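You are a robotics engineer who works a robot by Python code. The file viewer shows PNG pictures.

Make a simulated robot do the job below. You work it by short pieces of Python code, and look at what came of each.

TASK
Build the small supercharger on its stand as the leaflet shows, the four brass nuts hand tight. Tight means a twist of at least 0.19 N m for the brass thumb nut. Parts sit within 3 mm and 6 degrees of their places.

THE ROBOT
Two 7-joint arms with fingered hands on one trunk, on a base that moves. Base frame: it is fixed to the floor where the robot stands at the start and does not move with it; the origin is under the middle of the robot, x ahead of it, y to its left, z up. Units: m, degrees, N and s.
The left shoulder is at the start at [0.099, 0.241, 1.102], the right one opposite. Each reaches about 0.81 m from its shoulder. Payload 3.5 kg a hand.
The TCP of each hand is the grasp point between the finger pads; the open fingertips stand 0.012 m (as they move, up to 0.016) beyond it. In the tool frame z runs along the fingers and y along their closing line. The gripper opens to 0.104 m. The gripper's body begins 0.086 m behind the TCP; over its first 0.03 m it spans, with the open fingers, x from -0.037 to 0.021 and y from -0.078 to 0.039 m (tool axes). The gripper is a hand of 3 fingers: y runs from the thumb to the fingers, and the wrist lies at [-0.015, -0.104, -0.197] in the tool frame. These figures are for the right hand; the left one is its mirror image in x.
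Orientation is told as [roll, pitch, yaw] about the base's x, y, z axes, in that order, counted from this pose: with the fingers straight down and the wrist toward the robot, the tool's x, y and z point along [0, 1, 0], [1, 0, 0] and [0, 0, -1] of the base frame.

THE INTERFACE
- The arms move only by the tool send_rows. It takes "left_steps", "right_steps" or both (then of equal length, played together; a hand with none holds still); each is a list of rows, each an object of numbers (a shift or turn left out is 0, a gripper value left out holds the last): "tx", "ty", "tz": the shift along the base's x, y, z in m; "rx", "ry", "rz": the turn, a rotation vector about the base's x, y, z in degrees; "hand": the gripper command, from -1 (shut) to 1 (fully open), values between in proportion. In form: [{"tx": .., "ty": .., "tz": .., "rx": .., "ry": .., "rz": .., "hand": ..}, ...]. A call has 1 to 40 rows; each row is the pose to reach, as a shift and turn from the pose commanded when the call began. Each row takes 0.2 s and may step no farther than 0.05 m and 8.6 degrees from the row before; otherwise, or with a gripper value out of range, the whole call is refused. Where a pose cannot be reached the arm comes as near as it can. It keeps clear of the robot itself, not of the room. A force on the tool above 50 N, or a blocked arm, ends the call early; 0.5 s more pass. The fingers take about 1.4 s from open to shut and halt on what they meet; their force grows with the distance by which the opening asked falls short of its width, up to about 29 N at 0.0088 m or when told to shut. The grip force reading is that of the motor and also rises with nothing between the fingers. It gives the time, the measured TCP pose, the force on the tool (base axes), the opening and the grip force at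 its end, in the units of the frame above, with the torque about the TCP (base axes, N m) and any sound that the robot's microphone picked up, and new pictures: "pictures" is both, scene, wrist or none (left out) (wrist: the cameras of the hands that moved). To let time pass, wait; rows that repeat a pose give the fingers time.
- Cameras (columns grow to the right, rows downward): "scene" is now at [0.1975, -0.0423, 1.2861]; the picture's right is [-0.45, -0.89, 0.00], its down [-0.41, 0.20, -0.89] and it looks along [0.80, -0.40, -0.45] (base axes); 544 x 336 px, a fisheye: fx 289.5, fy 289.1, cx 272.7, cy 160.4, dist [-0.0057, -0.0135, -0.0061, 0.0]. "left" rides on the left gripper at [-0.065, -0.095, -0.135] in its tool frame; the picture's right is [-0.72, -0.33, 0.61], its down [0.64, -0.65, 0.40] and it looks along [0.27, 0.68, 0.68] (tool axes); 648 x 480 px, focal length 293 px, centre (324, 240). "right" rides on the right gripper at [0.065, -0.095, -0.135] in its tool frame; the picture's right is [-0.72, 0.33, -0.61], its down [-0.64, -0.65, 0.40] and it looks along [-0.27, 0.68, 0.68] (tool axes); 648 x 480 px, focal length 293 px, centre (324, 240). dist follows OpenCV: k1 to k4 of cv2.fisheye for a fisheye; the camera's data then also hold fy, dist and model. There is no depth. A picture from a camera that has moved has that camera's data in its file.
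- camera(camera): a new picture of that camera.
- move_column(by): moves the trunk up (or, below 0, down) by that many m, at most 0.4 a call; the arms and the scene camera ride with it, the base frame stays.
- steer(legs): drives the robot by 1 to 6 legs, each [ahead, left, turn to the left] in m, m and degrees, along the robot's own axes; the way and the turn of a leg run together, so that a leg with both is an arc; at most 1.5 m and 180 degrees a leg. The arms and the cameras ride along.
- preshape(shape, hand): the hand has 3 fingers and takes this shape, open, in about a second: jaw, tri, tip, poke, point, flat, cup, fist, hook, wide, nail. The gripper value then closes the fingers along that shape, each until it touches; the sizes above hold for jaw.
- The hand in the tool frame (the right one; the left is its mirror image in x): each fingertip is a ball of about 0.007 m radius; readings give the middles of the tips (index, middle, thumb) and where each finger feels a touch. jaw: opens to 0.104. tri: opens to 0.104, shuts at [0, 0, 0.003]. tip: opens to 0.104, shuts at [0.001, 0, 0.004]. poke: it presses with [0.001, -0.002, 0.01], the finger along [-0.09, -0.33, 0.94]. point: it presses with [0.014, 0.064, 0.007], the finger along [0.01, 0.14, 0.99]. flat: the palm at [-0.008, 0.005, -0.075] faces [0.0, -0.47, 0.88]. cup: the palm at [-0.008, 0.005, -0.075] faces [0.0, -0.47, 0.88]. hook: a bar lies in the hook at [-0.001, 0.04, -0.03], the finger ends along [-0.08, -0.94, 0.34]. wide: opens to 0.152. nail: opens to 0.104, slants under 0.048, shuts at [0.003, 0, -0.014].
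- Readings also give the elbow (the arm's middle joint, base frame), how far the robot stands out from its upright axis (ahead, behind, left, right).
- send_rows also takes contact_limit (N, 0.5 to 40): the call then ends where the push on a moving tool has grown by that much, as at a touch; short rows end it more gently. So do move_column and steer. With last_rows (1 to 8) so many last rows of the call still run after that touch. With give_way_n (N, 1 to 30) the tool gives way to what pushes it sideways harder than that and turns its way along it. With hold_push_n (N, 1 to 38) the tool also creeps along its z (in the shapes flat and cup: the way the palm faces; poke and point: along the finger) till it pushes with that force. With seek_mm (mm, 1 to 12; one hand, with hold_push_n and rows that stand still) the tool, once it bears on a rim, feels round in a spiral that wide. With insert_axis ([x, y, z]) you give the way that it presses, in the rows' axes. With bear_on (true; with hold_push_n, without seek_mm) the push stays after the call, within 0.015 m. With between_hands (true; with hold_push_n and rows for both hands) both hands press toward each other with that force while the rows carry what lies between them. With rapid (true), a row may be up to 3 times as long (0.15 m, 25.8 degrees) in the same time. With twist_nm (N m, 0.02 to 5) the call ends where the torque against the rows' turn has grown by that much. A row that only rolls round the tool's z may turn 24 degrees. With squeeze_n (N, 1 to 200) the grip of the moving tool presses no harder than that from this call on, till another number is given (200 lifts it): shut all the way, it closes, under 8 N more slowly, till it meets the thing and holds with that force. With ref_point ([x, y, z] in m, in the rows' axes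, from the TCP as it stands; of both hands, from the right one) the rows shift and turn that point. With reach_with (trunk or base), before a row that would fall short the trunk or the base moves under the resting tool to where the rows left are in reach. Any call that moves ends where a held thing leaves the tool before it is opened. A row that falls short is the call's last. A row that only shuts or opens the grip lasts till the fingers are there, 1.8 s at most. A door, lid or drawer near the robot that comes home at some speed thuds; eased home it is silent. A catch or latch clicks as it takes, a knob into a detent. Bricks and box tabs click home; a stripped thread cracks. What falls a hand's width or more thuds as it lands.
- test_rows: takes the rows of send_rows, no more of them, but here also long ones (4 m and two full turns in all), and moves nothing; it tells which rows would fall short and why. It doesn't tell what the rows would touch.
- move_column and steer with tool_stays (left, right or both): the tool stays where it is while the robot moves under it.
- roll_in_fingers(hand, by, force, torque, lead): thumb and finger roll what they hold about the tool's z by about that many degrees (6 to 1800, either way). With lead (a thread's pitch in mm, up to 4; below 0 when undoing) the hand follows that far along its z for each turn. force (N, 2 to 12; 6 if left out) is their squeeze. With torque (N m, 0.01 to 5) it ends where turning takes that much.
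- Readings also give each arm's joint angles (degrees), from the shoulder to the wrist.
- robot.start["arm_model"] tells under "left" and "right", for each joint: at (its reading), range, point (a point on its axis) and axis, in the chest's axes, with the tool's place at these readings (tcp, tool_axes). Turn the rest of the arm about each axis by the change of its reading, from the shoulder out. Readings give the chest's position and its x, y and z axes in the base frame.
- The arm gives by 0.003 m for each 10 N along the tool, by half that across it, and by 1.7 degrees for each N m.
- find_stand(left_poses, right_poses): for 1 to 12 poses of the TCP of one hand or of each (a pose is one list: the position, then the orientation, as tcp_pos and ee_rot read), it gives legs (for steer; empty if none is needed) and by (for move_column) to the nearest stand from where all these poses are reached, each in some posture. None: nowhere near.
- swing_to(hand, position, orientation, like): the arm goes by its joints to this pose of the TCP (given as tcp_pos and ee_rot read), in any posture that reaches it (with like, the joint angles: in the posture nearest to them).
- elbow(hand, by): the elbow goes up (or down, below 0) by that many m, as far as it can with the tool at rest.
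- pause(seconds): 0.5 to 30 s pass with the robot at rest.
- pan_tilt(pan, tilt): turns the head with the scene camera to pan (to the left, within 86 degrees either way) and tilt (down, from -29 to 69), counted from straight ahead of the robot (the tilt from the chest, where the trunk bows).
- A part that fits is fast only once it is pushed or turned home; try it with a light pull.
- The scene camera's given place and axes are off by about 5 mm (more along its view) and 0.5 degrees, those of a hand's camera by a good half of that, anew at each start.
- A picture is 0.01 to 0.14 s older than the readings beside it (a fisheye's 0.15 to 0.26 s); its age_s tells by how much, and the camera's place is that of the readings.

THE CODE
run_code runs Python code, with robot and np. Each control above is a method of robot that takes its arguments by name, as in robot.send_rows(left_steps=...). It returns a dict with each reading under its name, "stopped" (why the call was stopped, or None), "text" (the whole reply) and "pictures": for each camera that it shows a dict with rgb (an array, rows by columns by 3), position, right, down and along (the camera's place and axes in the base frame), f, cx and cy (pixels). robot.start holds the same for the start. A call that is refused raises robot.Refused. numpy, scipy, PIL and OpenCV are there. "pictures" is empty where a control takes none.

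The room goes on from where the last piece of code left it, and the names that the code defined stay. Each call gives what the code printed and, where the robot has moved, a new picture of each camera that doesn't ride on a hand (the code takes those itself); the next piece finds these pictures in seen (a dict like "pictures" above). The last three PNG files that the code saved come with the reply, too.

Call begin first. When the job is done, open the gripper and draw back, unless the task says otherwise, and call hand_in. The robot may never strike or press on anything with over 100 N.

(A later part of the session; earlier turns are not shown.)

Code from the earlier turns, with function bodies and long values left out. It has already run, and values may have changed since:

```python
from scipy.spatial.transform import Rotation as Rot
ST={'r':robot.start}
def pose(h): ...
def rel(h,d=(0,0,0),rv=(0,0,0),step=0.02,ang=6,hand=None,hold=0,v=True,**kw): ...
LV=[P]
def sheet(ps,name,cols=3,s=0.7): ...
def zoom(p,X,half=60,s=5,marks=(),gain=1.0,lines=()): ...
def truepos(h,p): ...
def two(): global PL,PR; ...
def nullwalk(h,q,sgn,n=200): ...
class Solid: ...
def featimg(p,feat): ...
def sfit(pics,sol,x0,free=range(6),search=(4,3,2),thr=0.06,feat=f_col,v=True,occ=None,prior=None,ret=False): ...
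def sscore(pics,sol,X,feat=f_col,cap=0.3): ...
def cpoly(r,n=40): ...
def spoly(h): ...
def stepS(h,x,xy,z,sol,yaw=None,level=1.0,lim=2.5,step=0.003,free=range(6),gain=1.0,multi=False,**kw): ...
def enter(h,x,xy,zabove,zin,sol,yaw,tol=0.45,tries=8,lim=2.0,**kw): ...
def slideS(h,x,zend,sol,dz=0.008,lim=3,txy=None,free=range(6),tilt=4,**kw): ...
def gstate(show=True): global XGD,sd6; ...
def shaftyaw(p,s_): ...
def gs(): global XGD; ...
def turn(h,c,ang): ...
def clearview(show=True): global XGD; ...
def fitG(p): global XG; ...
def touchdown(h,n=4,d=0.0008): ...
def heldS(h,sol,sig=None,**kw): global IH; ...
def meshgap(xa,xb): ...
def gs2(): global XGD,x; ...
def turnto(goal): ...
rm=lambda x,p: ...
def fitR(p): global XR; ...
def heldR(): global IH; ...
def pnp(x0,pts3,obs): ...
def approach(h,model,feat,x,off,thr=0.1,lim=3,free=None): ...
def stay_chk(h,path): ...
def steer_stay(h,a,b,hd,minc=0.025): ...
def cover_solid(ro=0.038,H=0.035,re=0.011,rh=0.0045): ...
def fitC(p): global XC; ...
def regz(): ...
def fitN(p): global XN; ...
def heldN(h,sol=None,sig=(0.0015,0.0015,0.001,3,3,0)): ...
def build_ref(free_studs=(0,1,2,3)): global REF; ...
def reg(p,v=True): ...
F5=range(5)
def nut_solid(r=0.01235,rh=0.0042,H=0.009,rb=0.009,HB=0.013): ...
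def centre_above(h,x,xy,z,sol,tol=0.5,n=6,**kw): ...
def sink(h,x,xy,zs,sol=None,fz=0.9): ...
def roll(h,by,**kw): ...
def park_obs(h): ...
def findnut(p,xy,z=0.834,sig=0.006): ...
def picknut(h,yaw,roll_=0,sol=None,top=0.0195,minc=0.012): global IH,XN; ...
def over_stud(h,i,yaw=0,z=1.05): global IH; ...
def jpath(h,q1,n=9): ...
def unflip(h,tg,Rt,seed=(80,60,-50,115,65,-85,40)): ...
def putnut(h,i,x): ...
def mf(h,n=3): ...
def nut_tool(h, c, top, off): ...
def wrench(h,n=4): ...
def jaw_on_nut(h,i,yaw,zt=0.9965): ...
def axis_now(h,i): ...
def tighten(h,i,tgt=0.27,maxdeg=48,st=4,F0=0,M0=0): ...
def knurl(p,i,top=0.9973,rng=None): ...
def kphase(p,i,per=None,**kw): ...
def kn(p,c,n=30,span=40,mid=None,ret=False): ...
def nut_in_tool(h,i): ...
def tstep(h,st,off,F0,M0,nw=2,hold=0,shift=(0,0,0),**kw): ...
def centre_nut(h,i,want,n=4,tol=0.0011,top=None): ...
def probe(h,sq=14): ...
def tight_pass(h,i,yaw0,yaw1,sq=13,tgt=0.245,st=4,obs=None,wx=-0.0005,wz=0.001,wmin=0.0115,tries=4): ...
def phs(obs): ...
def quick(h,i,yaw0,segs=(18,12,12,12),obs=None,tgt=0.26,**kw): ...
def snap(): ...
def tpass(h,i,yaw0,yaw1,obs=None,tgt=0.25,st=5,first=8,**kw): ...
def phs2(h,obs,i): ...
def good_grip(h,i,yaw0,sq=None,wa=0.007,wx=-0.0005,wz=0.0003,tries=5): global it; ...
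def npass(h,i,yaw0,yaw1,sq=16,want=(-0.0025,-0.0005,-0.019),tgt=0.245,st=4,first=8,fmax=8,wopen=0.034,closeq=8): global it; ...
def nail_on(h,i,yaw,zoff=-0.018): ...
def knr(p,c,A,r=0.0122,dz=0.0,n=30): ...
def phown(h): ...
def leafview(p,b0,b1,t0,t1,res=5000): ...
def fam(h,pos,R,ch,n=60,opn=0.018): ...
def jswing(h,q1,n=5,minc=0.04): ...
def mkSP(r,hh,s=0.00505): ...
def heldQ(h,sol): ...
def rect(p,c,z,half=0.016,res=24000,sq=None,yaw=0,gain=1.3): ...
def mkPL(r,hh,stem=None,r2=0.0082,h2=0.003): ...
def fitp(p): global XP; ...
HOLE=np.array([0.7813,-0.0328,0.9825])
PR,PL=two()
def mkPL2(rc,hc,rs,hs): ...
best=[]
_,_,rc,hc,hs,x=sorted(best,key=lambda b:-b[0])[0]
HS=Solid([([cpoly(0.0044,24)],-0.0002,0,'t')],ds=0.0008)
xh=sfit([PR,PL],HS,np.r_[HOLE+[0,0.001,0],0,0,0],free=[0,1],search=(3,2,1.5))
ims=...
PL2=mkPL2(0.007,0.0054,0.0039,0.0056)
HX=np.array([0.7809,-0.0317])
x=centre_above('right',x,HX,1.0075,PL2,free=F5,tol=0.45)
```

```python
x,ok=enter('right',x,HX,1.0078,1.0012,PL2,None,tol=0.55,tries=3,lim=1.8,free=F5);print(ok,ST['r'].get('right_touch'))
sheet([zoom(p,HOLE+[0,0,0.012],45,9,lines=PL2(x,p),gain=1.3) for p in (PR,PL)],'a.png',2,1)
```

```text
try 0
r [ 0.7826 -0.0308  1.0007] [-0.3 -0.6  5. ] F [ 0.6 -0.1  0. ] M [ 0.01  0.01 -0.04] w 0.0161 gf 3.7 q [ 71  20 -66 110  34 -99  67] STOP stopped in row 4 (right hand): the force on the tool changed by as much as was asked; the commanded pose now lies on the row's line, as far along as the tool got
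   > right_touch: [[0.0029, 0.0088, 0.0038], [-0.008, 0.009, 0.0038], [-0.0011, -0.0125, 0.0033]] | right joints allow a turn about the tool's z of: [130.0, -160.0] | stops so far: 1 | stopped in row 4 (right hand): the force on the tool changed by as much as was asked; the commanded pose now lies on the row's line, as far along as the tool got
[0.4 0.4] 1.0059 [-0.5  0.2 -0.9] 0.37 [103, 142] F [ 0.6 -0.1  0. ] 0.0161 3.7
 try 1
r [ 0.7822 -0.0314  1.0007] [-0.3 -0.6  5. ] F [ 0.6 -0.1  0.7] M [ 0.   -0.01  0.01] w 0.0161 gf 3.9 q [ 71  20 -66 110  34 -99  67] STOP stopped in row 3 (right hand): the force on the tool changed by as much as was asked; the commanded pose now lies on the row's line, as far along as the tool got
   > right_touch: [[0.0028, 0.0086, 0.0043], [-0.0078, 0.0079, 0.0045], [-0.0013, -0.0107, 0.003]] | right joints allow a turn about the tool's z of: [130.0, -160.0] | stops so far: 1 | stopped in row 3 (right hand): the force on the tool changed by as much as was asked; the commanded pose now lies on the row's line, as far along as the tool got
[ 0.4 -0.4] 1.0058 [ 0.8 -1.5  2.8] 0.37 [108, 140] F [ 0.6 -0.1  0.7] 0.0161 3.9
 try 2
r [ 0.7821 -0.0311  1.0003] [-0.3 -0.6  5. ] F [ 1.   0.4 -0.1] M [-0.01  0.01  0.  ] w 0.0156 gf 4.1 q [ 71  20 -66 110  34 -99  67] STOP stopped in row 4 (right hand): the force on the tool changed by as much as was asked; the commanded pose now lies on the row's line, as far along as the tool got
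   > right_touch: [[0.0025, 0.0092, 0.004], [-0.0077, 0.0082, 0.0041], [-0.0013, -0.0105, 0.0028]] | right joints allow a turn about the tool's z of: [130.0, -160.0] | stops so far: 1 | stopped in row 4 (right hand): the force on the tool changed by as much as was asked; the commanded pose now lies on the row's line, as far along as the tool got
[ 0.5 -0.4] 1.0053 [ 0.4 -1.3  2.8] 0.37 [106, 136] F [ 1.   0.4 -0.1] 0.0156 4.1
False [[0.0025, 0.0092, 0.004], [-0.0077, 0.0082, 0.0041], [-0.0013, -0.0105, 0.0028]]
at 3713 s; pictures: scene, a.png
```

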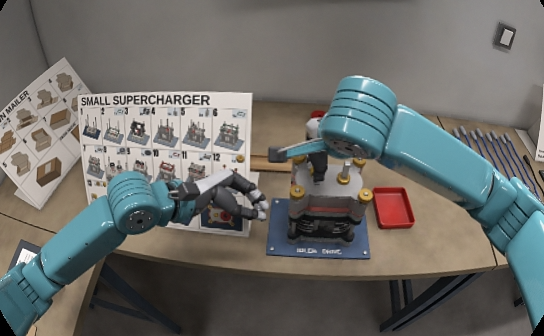

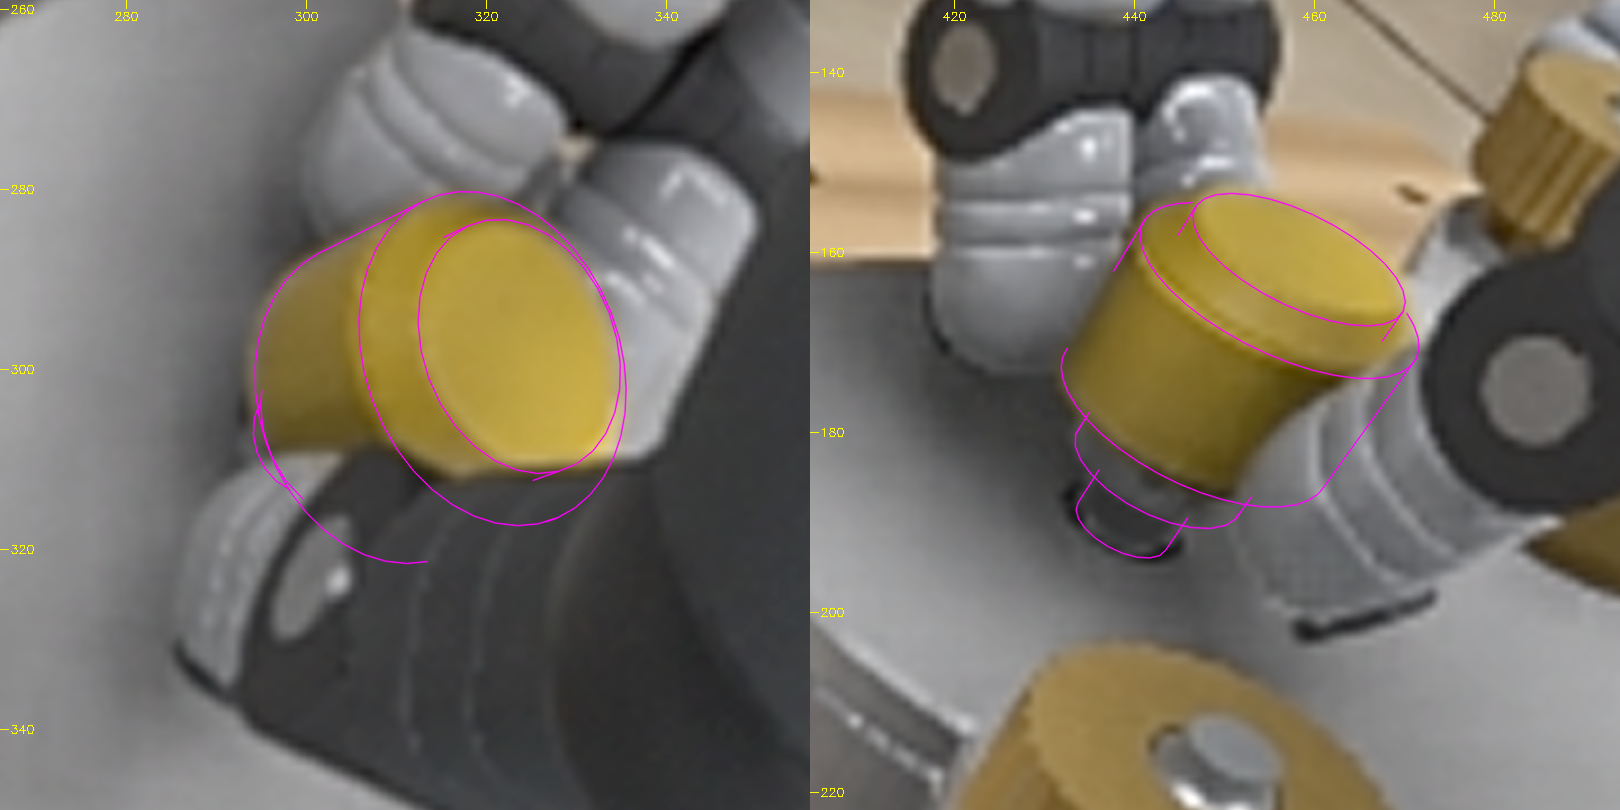

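```python
for k in range(5):
    r=rel('right',(0,0,-0.001),hold=0,v=False);f=mf('right',3)
    x,med,nn=sfit(two(),PL2,x-[0,0,0.001,0,0,0],free=F5,v=False,ret=True,search=(4,3,2,1.5))
    print(((x[:2]-HX)*1000).round(1),x[2].round(4),x[3:5].round(1),f.round(1),truepos('right',PR)[2].round(4),ST['r']['right_width'])
    if f[2]>1.5 or np.abs(x[3:5]).max()>5 or x[2]<1.0008:break
sheet([zoom(p,HOLE+[0,0,0.012],45,9,lines=PL2(x,p),gain=1.3) for p in (PR,PL)],'a.png',2,1)
```

```text
[ 0.2 -0.1] 1.0056 [ 0.3 -0. ] [1.3 0.5 2.3] 0.9996 0.0156
at 3714 s; pictures: scene, a.png
```

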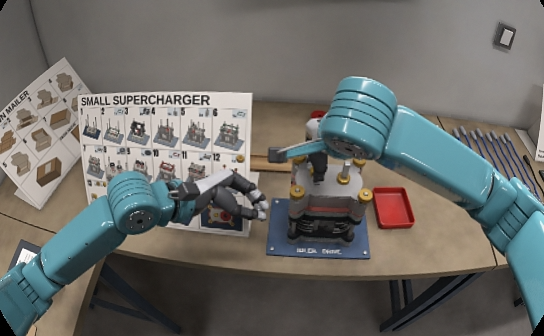

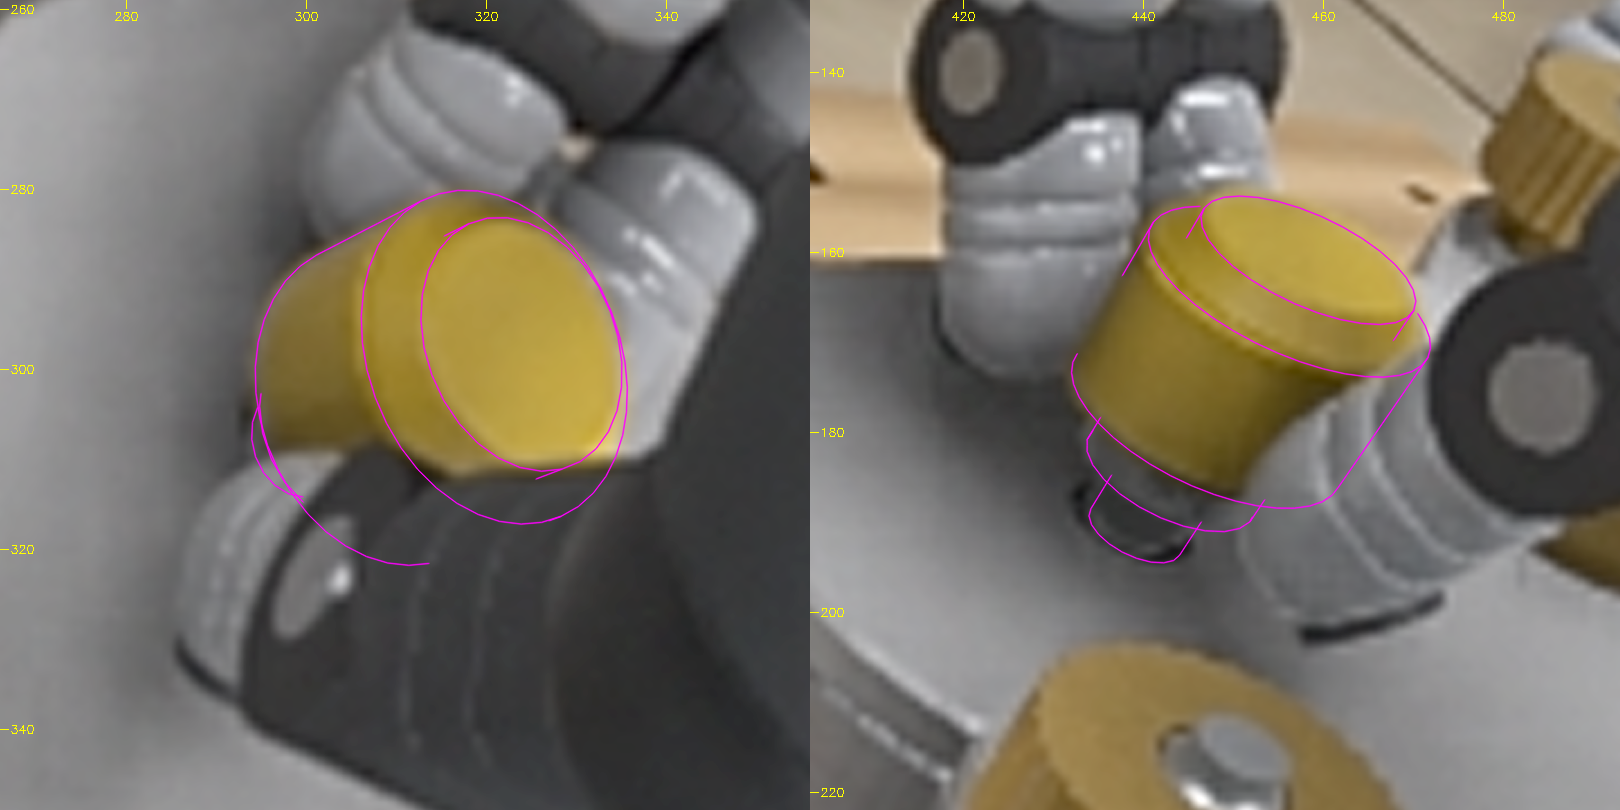

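```python
def tryin(h,x,xy,sol,zab,zend,n=6,tol=0.35):
    for i in range(7):
        if np.abs(x[:2]-xy).max()*1000<tol and zab-0.0008<x[2]<zab+0.0012:break
        x,ok=stepS(h,x,xy,zab,sol,level=0.3,gain=0.7,step=0.002,lim=None,free=F5)
    for k in range(n):
        r=rel(h,(0,0,-0.0011),hold=0,v=False);f=mf(h,3)
        x,med,nn=sfit(two(),sol,x-[0,0,0.001,0,0,0],free=F5,v=False,ret=True,search=(4,3,2,1.5))
        print('  down',((x[:2]-xy)*1000).round(1),x[2].round(4),x[3:5].round(1),f.round(1),ST['r'][h+'_width'])
        if f[2]>1.3 or np.abs(x[3:5]).max()>5 or x[2]<zend:break
    return x
HX2=HX+[0.0008,0.0003]
x=tryin('right',x,HX2,PL2,1.007,1.0012,n=7)
sheet([zoom(p,HOLE+[0,0,0.012],45,9,gain=1.6) for p in (PR,PL)],'a.png',2,1)
```

```text
[-0.  -0.4] 1.0056 [0.1 0.7 2.8] 0.36 [109, 133] F [0.4 0.  0.6] 0.0155 3.8
[ 0.2 -0.7] 1.0053 [ 0.3 -0.2  2.8] 0.35 [109, 134] F [ 0.2  0.3 -1.1] 0.0155 3.7
[0.3 0.4] 1.009 [-1.4  1.2  2.8] 0.36 [101, 131] F [-0.1  0.4 -0.7] 0.0155 4.0
[0.3 0.3] 1.0077 [-2.2  1.7  2.8] 0.34 [101, 141] F [-0.3  0.2  1. ] 0.0157 4.1
  down [-0.3 -0.1] 1.0066 [-0.9 -0.3] [0.9 0.  1.1] 0.0157
  down [-0.5  0.1] 1.0063 [-0.9  0. ] [0.4 0.3 1.6] 0.0157
at 3719 s; pictures: scene, a.png
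```

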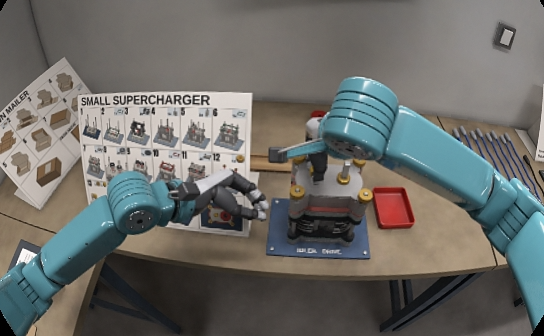

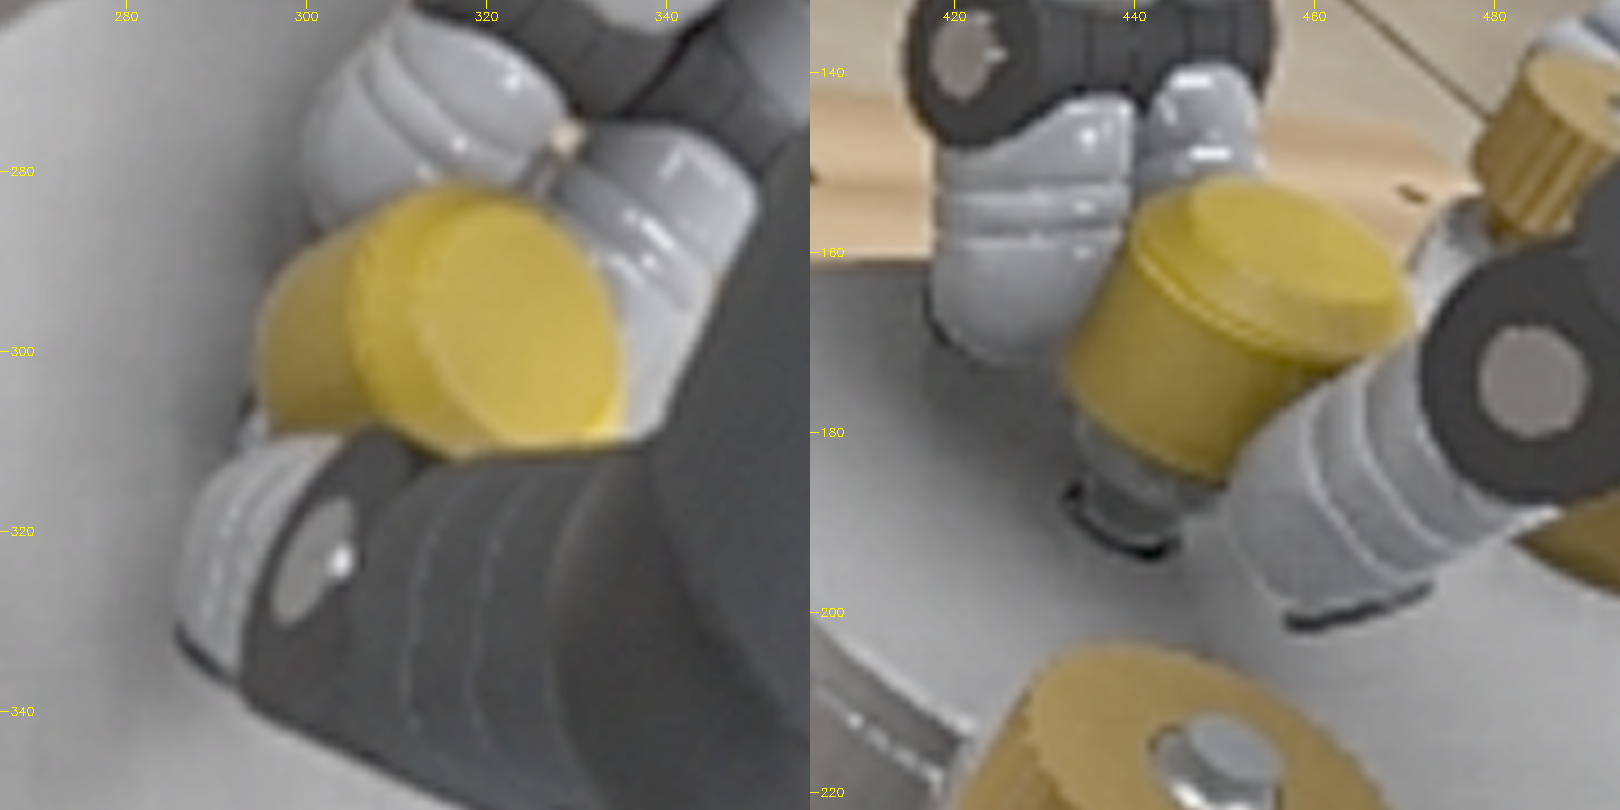

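```python
import time, inspect
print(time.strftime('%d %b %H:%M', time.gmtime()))
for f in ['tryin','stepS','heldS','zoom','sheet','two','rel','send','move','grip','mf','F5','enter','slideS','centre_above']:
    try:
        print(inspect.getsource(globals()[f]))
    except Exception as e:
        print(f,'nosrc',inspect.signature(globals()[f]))
print(x, pose('right'), HX)
```

```text
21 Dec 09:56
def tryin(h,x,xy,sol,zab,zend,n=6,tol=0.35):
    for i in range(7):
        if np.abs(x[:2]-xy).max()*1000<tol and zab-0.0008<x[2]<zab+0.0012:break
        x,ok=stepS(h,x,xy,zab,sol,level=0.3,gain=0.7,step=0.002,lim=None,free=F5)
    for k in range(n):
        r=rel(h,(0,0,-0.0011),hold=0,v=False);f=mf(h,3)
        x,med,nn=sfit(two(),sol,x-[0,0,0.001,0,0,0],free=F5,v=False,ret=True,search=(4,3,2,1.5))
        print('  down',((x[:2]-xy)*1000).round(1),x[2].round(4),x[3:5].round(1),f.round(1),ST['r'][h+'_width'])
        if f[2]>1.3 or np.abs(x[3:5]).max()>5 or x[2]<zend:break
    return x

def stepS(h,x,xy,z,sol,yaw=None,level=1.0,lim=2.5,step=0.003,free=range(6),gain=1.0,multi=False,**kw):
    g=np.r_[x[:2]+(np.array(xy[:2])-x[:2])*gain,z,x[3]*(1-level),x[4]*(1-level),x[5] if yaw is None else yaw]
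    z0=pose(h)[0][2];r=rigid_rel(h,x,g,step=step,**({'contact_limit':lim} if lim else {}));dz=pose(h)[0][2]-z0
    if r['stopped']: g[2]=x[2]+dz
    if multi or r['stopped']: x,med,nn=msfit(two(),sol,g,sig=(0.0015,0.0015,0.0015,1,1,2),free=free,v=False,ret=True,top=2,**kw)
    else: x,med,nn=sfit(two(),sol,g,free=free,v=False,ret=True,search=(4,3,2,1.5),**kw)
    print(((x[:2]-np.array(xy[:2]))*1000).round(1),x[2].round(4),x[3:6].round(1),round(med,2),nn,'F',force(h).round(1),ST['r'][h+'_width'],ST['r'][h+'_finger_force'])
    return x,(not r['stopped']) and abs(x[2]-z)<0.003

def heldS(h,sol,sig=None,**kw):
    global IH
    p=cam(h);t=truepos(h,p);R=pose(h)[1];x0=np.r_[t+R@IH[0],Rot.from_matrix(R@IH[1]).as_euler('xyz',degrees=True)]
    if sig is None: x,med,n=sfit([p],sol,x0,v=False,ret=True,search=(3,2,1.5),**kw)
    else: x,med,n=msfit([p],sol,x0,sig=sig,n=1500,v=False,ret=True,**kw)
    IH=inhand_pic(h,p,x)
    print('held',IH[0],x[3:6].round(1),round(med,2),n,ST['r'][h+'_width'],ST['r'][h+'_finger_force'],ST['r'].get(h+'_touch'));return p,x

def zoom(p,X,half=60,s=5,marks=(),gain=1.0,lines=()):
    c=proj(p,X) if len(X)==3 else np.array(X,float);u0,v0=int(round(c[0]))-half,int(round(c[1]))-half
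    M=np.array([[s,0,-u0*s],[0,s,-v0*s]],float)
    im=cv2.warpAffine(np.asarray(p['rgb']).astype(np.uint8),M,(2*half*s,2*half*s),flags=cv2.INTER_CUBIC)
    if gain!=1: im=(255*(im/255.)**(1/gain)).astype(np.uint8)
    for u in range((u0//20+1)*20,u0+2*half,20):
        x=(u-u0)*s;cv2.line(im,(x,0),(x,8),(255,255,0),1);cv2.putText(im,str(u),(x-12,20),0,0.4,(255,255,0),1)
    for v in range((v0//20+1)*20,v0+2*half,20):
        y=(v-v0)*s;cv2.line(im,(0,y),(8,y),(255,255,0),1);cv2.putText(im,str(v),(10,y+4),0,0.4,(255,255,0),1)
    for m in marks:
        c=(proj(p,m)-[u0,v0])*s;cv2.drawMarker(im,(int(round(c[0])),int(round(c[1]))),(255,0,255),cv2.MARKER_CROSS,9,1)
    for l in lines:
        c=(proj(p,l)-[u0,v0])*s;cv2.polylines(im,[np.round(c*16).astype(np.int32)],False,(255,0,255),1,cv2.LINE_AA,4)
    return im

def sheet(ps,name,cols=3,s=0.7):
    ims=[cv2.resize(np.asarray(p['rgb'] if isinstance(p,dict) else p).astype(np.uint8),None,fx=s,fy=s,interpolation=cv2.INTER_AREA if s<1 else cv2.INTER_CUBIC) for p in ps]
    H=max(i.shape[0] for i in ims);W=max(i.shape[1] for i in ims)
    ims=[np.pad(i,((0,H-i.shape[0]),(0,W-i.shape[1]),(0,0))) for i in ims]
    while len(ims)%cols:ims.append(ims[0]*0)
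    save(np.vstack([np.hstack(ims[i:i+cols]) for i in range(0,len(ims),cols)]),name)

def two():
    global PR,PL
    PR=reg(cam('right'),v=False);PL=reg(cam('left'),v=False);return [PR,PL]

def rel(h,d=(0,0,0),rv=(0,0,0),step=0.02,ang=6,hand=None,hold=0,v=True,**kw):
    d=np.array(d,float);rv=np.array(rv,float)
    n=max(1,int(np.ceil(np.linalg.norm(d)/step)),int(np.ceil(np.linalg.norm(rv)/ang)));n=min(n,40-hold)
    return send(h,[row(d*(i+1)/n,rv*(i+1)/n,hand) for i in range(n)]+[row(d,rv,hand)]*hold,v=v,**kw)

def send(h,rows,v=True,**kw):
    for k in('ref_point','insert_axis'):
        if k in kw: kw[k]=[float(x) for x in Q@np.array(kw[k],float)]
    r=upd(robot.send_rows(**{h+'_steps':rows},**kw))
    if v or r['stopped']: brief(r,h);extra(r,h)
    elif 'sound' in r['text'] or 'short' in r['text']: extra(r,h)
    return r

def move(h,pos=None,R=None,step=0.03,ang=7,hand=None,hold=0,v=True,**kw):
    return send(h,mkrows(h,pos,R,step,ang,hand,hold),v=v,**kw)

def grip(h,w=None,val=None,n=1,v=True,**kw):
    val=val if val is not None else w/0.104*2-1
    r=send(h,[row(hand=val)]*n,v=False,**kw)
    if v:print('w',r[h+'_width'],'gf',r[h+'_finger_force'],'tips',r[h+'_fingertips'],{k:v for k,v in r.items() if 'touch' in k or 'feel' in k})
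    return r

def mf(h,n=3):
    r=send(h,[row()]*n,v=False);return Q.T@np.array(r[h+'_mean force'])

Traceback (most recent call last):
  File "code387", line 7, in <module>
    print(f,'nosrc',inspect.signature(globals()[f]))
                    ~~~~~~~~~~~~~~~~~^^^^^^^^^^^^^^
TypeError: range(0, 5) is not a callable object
at 3719 s; pictures: none, as the robot has not moved
```

```python
print(x, pose('right')[0], HX)
xy=np.array(HX[:2])+[-0.0005,0.0007]
x=tryin('right',x,xy,PL2,1.007,1.0012,n=7)
two()
sheet([zoom(PL,(HX[0],HX[1],0.987),40,7),zoom(PR,(HX[0],HX[1],0.987),40,7)],'a.png',2,1)
```

```text
[ 0.7812 -0.0313  1.0063 -0.9436  0.0467  2.8462] [ 0.7819 -0.0293  1.0019] [ 0.7809 -0.0317]
[-0.  -0.1] 1.0065 [-1.4 -0.3  2.8] 0.35 [104, 128] F [1.2 0.9 1.1] 0.0157 4.1
  down [ 0.9 -0.2] 1.006 [-1.1  0.6] [1.  0.4 1.8] 0.0157
at 3721 s; pictures: scene, a.png
```

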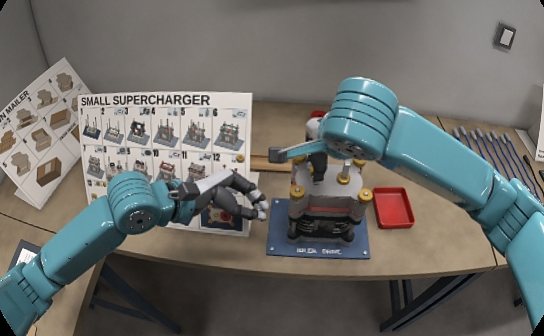

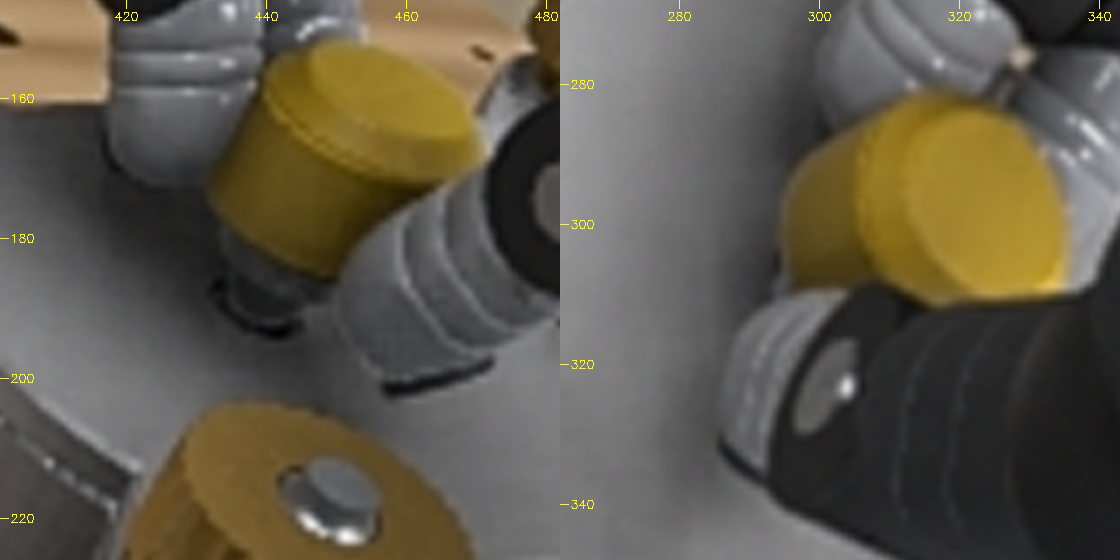

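```python
ims=[]
for k in range(4):
    r=rel('right',(-0.0005,0.0004,-0.0002),hold=0,v=False);f=mf('right',3)
    x,med,nn=sfit(two(),PL2,x-[0.0003,-0.0003,0.0002,0,0,0],free=F5,v=False,ret=True,search=(4,3,2,1.5))
    print(((x[:2]-HX[:2])*1000).round(1),x[2].round(4),x[3:5].round(1),f.round(1),ST['r']['right_width'],pose('right')[0])
    ims.append(zoom(PL,(HX[0],HX[1],0.987),25,10,gain=1.5))
    if x[2]<1.0045:break
sheet(ims,'a.png',2,1)
```

```text
[-0.6  0.7] 1.0063 [-1.2 -0.6] [1.9 0.1 2. ] 0.0157 [ 0.7818 -0.0298  1.0004]
[-0.8  0.8] 1.0061 [-1.1 -1.5] [2.5 0.5 2.4] 0.0157 [ 0.7814 -0.0297  1.0003]
[-0.7  1.3] 1.0057 [-3.2 -1.3] [ 2.7 -0.2  2.6] 0.0157 [ 0.7817 -0.0286  1.0005]
[-0.7  1.8] 1.0053 [-5.8 -1.2] [ 3.4 -0.6  2.7] 0.0157 [ 0.7808 -0.0284  0.9997]
at 3726 s; pictures: scene, a.png
```

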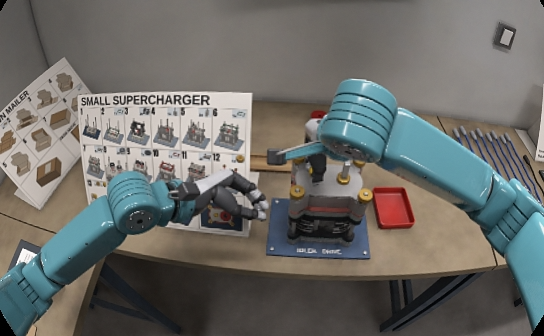

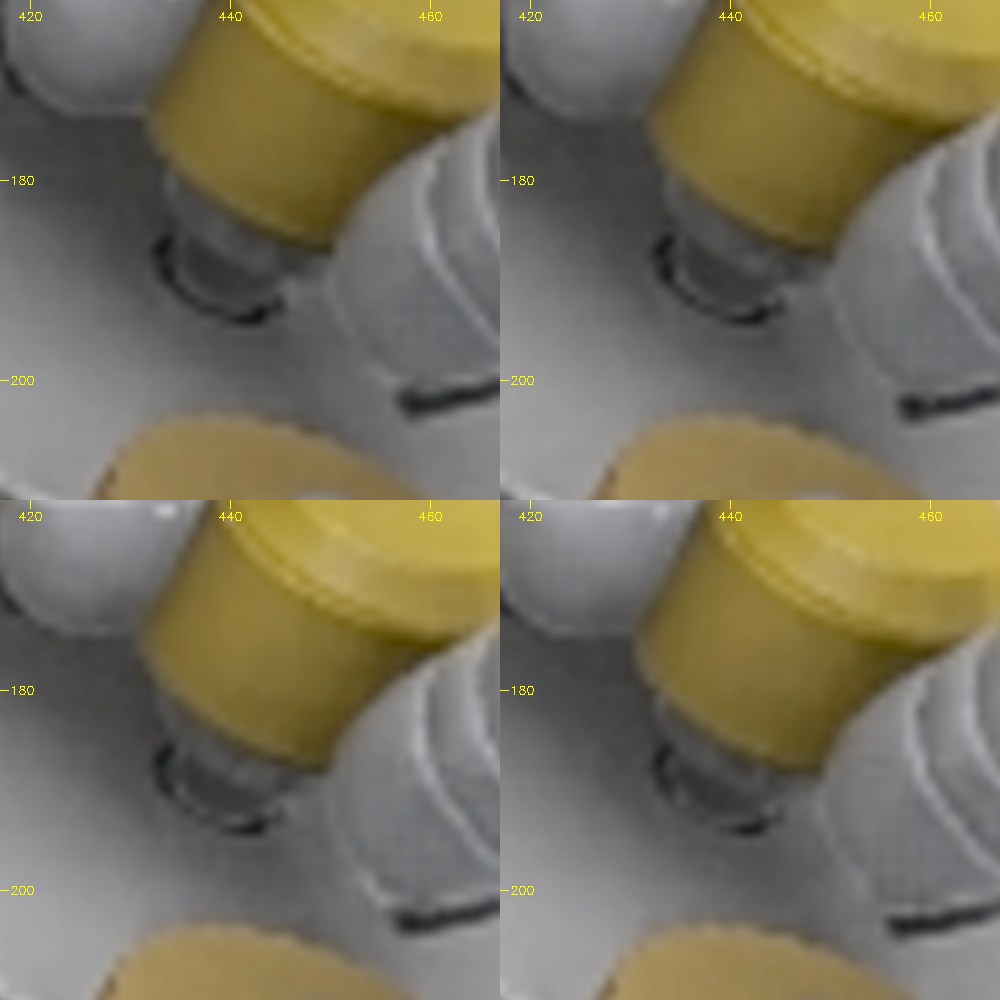

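```python
r=rel('right',(0.0008,-0.0010,0.0008),hold=1,v=False);f=mf('right',3)
x,med,nn=sfit(two(),PL2,x,free=F5,v=False,ret=True,search=(4,3,2,1.5))
print(((x[:2]-HX[:2])*1000).round(1),x[2].round(4),x[3:5].round(1),f.round(1),ST['r']['right_width'],pose('right')[0])
import os,glob
fs=sorted(glob.glob('/workdir/runs/start0/*'),key=os.path.getmtime)
print(len(fs));print([os.path.basename(f) for f in fs if not os.path.basename(f).startswith(('scene','0','1','2','3'))][:200])
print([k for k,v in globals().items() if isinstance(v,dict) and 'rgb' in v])
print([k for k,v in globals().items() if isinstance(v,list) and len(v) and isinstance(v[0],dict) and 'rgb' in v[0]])
```

```text
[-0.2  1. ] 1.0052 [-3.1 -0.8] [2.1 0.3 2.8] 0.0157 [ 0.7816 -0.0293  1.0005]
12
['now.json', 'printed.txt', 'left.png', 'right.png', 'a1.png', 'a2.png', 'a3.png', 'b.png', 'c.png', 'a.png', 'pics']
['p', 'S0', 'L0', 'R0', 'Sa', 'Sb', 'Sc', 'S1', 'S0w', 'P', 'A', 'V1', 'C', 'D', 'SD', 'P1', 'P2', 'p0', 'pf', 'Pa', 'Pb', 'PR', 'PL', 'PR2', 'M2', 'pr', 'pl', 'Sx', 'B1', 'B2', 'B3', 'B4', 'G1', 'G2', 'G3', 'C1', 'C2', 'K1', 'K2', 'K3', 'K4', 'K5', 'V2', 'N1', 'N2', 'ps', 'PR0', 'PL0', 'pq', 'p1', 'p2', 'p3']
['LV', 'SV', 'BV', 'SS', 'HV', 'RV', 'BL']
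at 3727 s; pictures: scene
```

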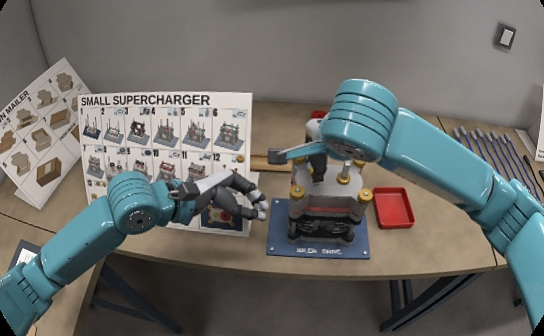

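```python
print(len(LV), os.listdir('/workdir/runs/start0/pics')[:60])
sheet(LV,'a.png',3,0.7)
```

```text
2 ['1831_scene.json', '4768_left.png', '3819_right.png', '1297_scene.json', '3227_left.json', '4133_left.png', '2219_left.json', '3016_scene.png', '3280_right.json', '1335_left.png', '986_left.png', '1919_left.json', '1451_scene.json', '1554_left.json', '1541_left.json', '4150_left.json', '4620_left.png', '1183_right.png', '2388_left.json', '001_scene.png', '1906_left.json', '1703_scene.png', '2821_left.png', '3976_left.json', '5001_right.png', '2443_right.png', '576_scene.json', '221_right.png', '4674_left.png', '1750_right.json', '2961_right.json', '909_right.json', '5290_scene.png', '1212_left.png', '4574_left.png', '4158_left.json', '3350_left.json', '1442_scene.json', '4743_left.json', '4557_left.png', '1044_right.json', '2792_right.json', '3387_right.png', '4653_left.png', '687_left.png', '4608_left.png', '2468_left.png', '1451_scene.png', '4465_left.png', '3810_left.png', '1540_right.png', '2263_right.png', '2591_right.png', '2503_right.png', '422_right.png', '1359_right.json', '2792_right.png', '5191_right.png', '1037_scene.json', '3200_right.png']
at 3727 s; pictures: a.png
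```

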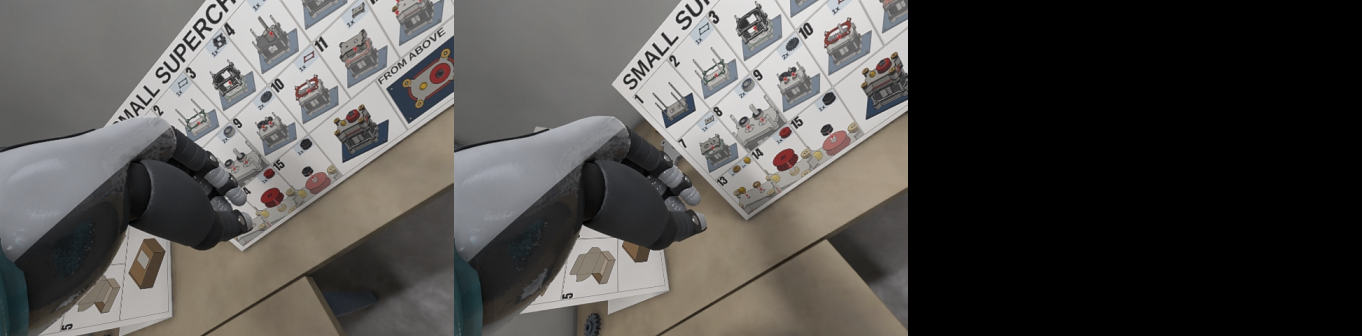

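```python
sheet([zoom(LV[1],(430,255),55,8),zoom(LV[0],(590,100),60,7)],'a.png',2,1)
names=['L0','R0','P','A','V1','C','D','P1','P2','Pa','Pb','M2','B1','B2','B3','B4','G1','G2','G3','C1','C2','K1','K2','K3','K4','K5','V2','N1','N2','pq']
sheet([globals()[n] for n in names],'b.png',6,0.35)
```

```text
at 3727 s; pictures: a.png, b.png
```

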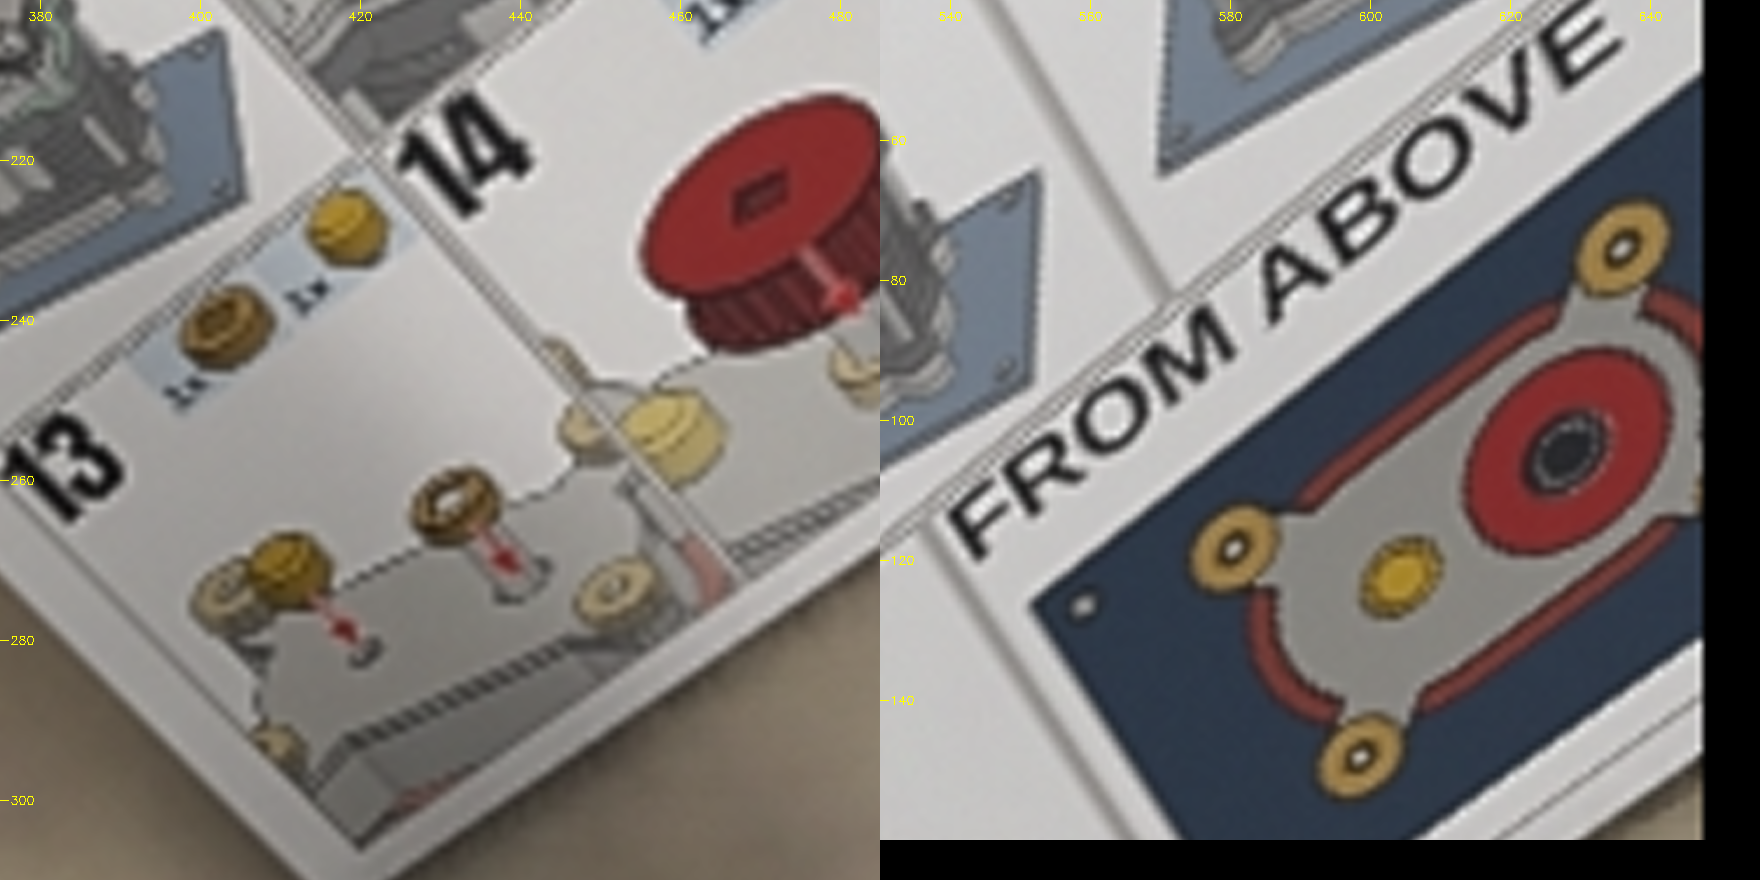

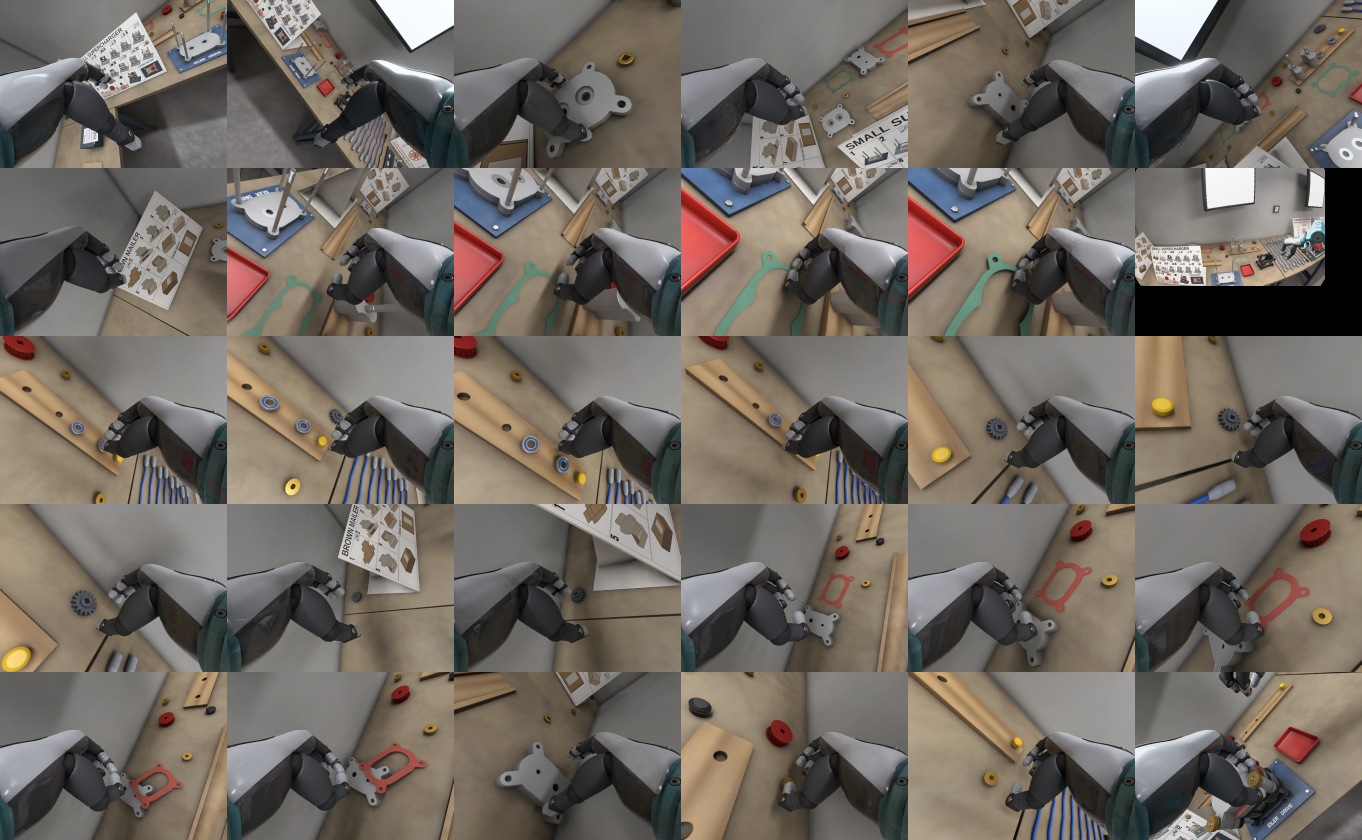

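```python
r=rel('right',(0,0,0.004),step=0.002,v=False)
r=rel('right',(0,0,0.022),step=0.008,hold=1,v=False);f=mf('right',3)
x,med,nn=sfit(two(),PL2,x+[0,0,0.026,0,0,0],free=F5,v=False,ret=True,search=(6,4,3,2,1.5))
print(((x[:2]-HX[:2])*1000).round(1),x[2].round(4),x[3:5].round(1),f.round(1),ST['r']['right_width'],pose('right')[0])
def circ(c,r,z,n=40):
    t=np.linspace(0,2*np.pi,n);return np.c_[c[0]+r*np.cos(t),c[1]+r*np.sin(t),np.full(n,z)]
sheet([zoom(PL,(HX[0],HX[1],0.9825),18,16,gain=1.3),zoom(PR,(HX[0],HX[1],0.9825),18,16,gain=1.3),zoom(PL,x[:3]-[0,0,0.012],24,12,gain=1.5),zoom(PL,(HX[0],HX[1],0.9825),18,16,gain=1.3,lines=[circ(HX,0.0046,0.9825)])],'a.png',2,1)
print(PL['position'],PR['position'])
```

```text
[-1.1  0.8] 1.0302 [-2.5 -1.9] [-0.3 -0.2 -0.1] 0.0156 [ 0.7804 -0.0289  1.0257]
[0.6524 0.1268 1.0893] [0.6761 0.0278 1.16  ]
at 3729 s; pictures: scene, a.png
```

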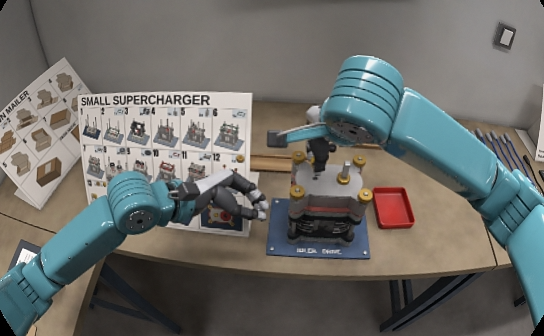

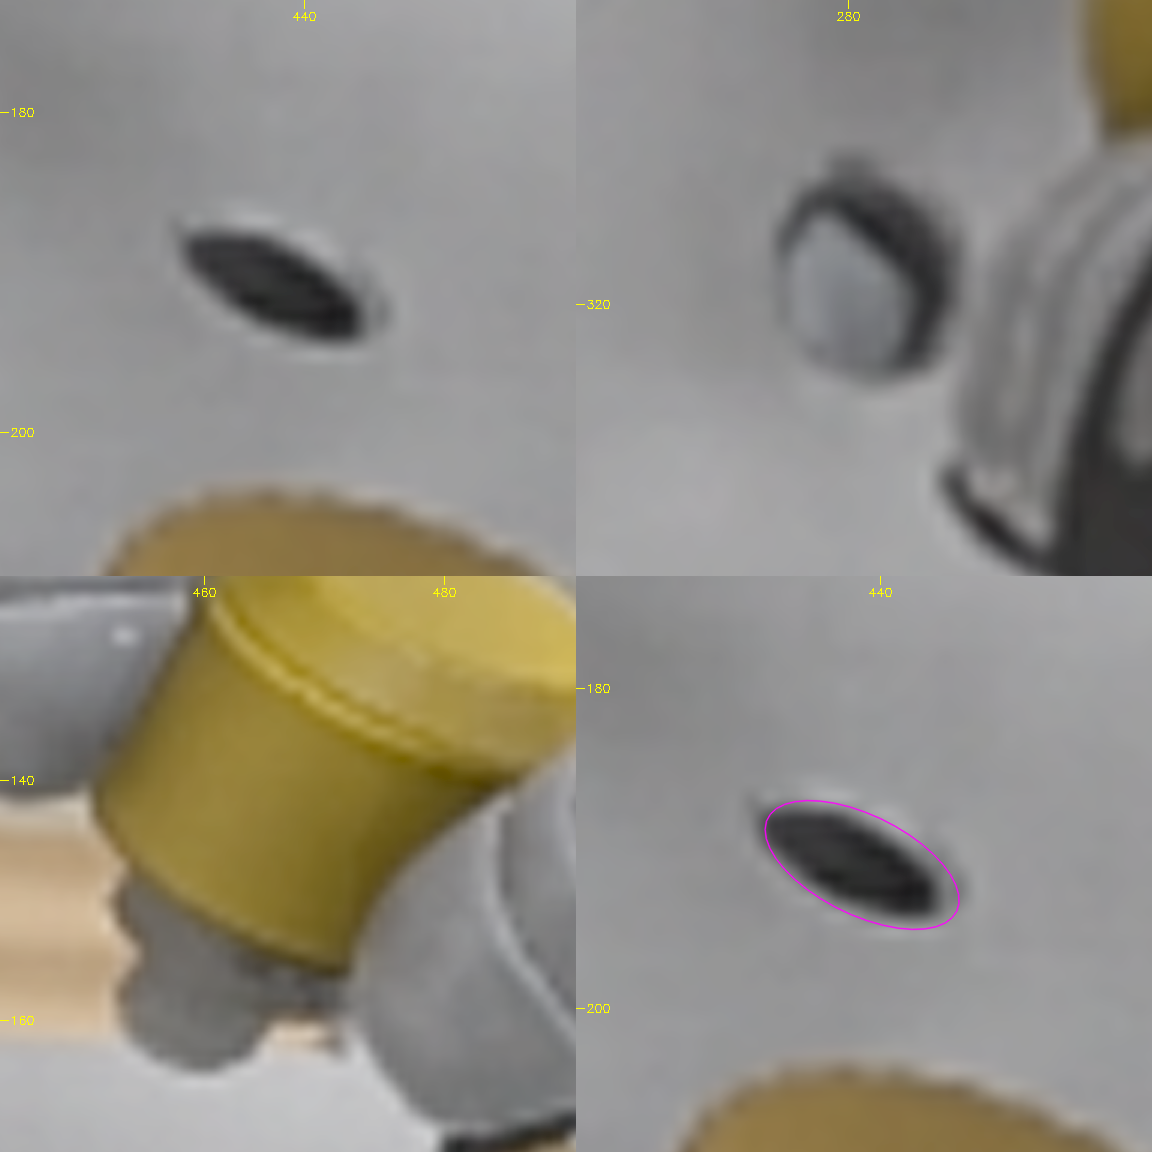

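```python
def plines(x,parts):
    R=Rot.from_euler('xyz',x[3:6],degrees=True).as_matrix()
    return [circ((0,0),r,z)@R.T+x[:3] for r,z in parts]
ls=plines(x,[(0.011,0),(0.011,-0.0118),(0.007,-0.0172),(0.0039,-0.0172),(0.0039,-0.0228)])
sheet([zoom(PL,x[:3]-[0,0,0.016],18,16,gain=1.5,lines=ls),zoom(PL,x[:3]-[0,0,0.016],18,16,gain=1.5),
zoom(PR,(HX[0],HX[1],0.9825),18,16,gain=1.3,lines=[circ(HX,0.0046,0.9825)]),zoom(PR,x[:3],24,12,lines=ls[:2])],'a.png',2,1)
```

```text
(p, c, z, half=0.016, res=24000, sq=None, yaw=0, gain=1.3)
at 3729 s; pictures: a.png
```

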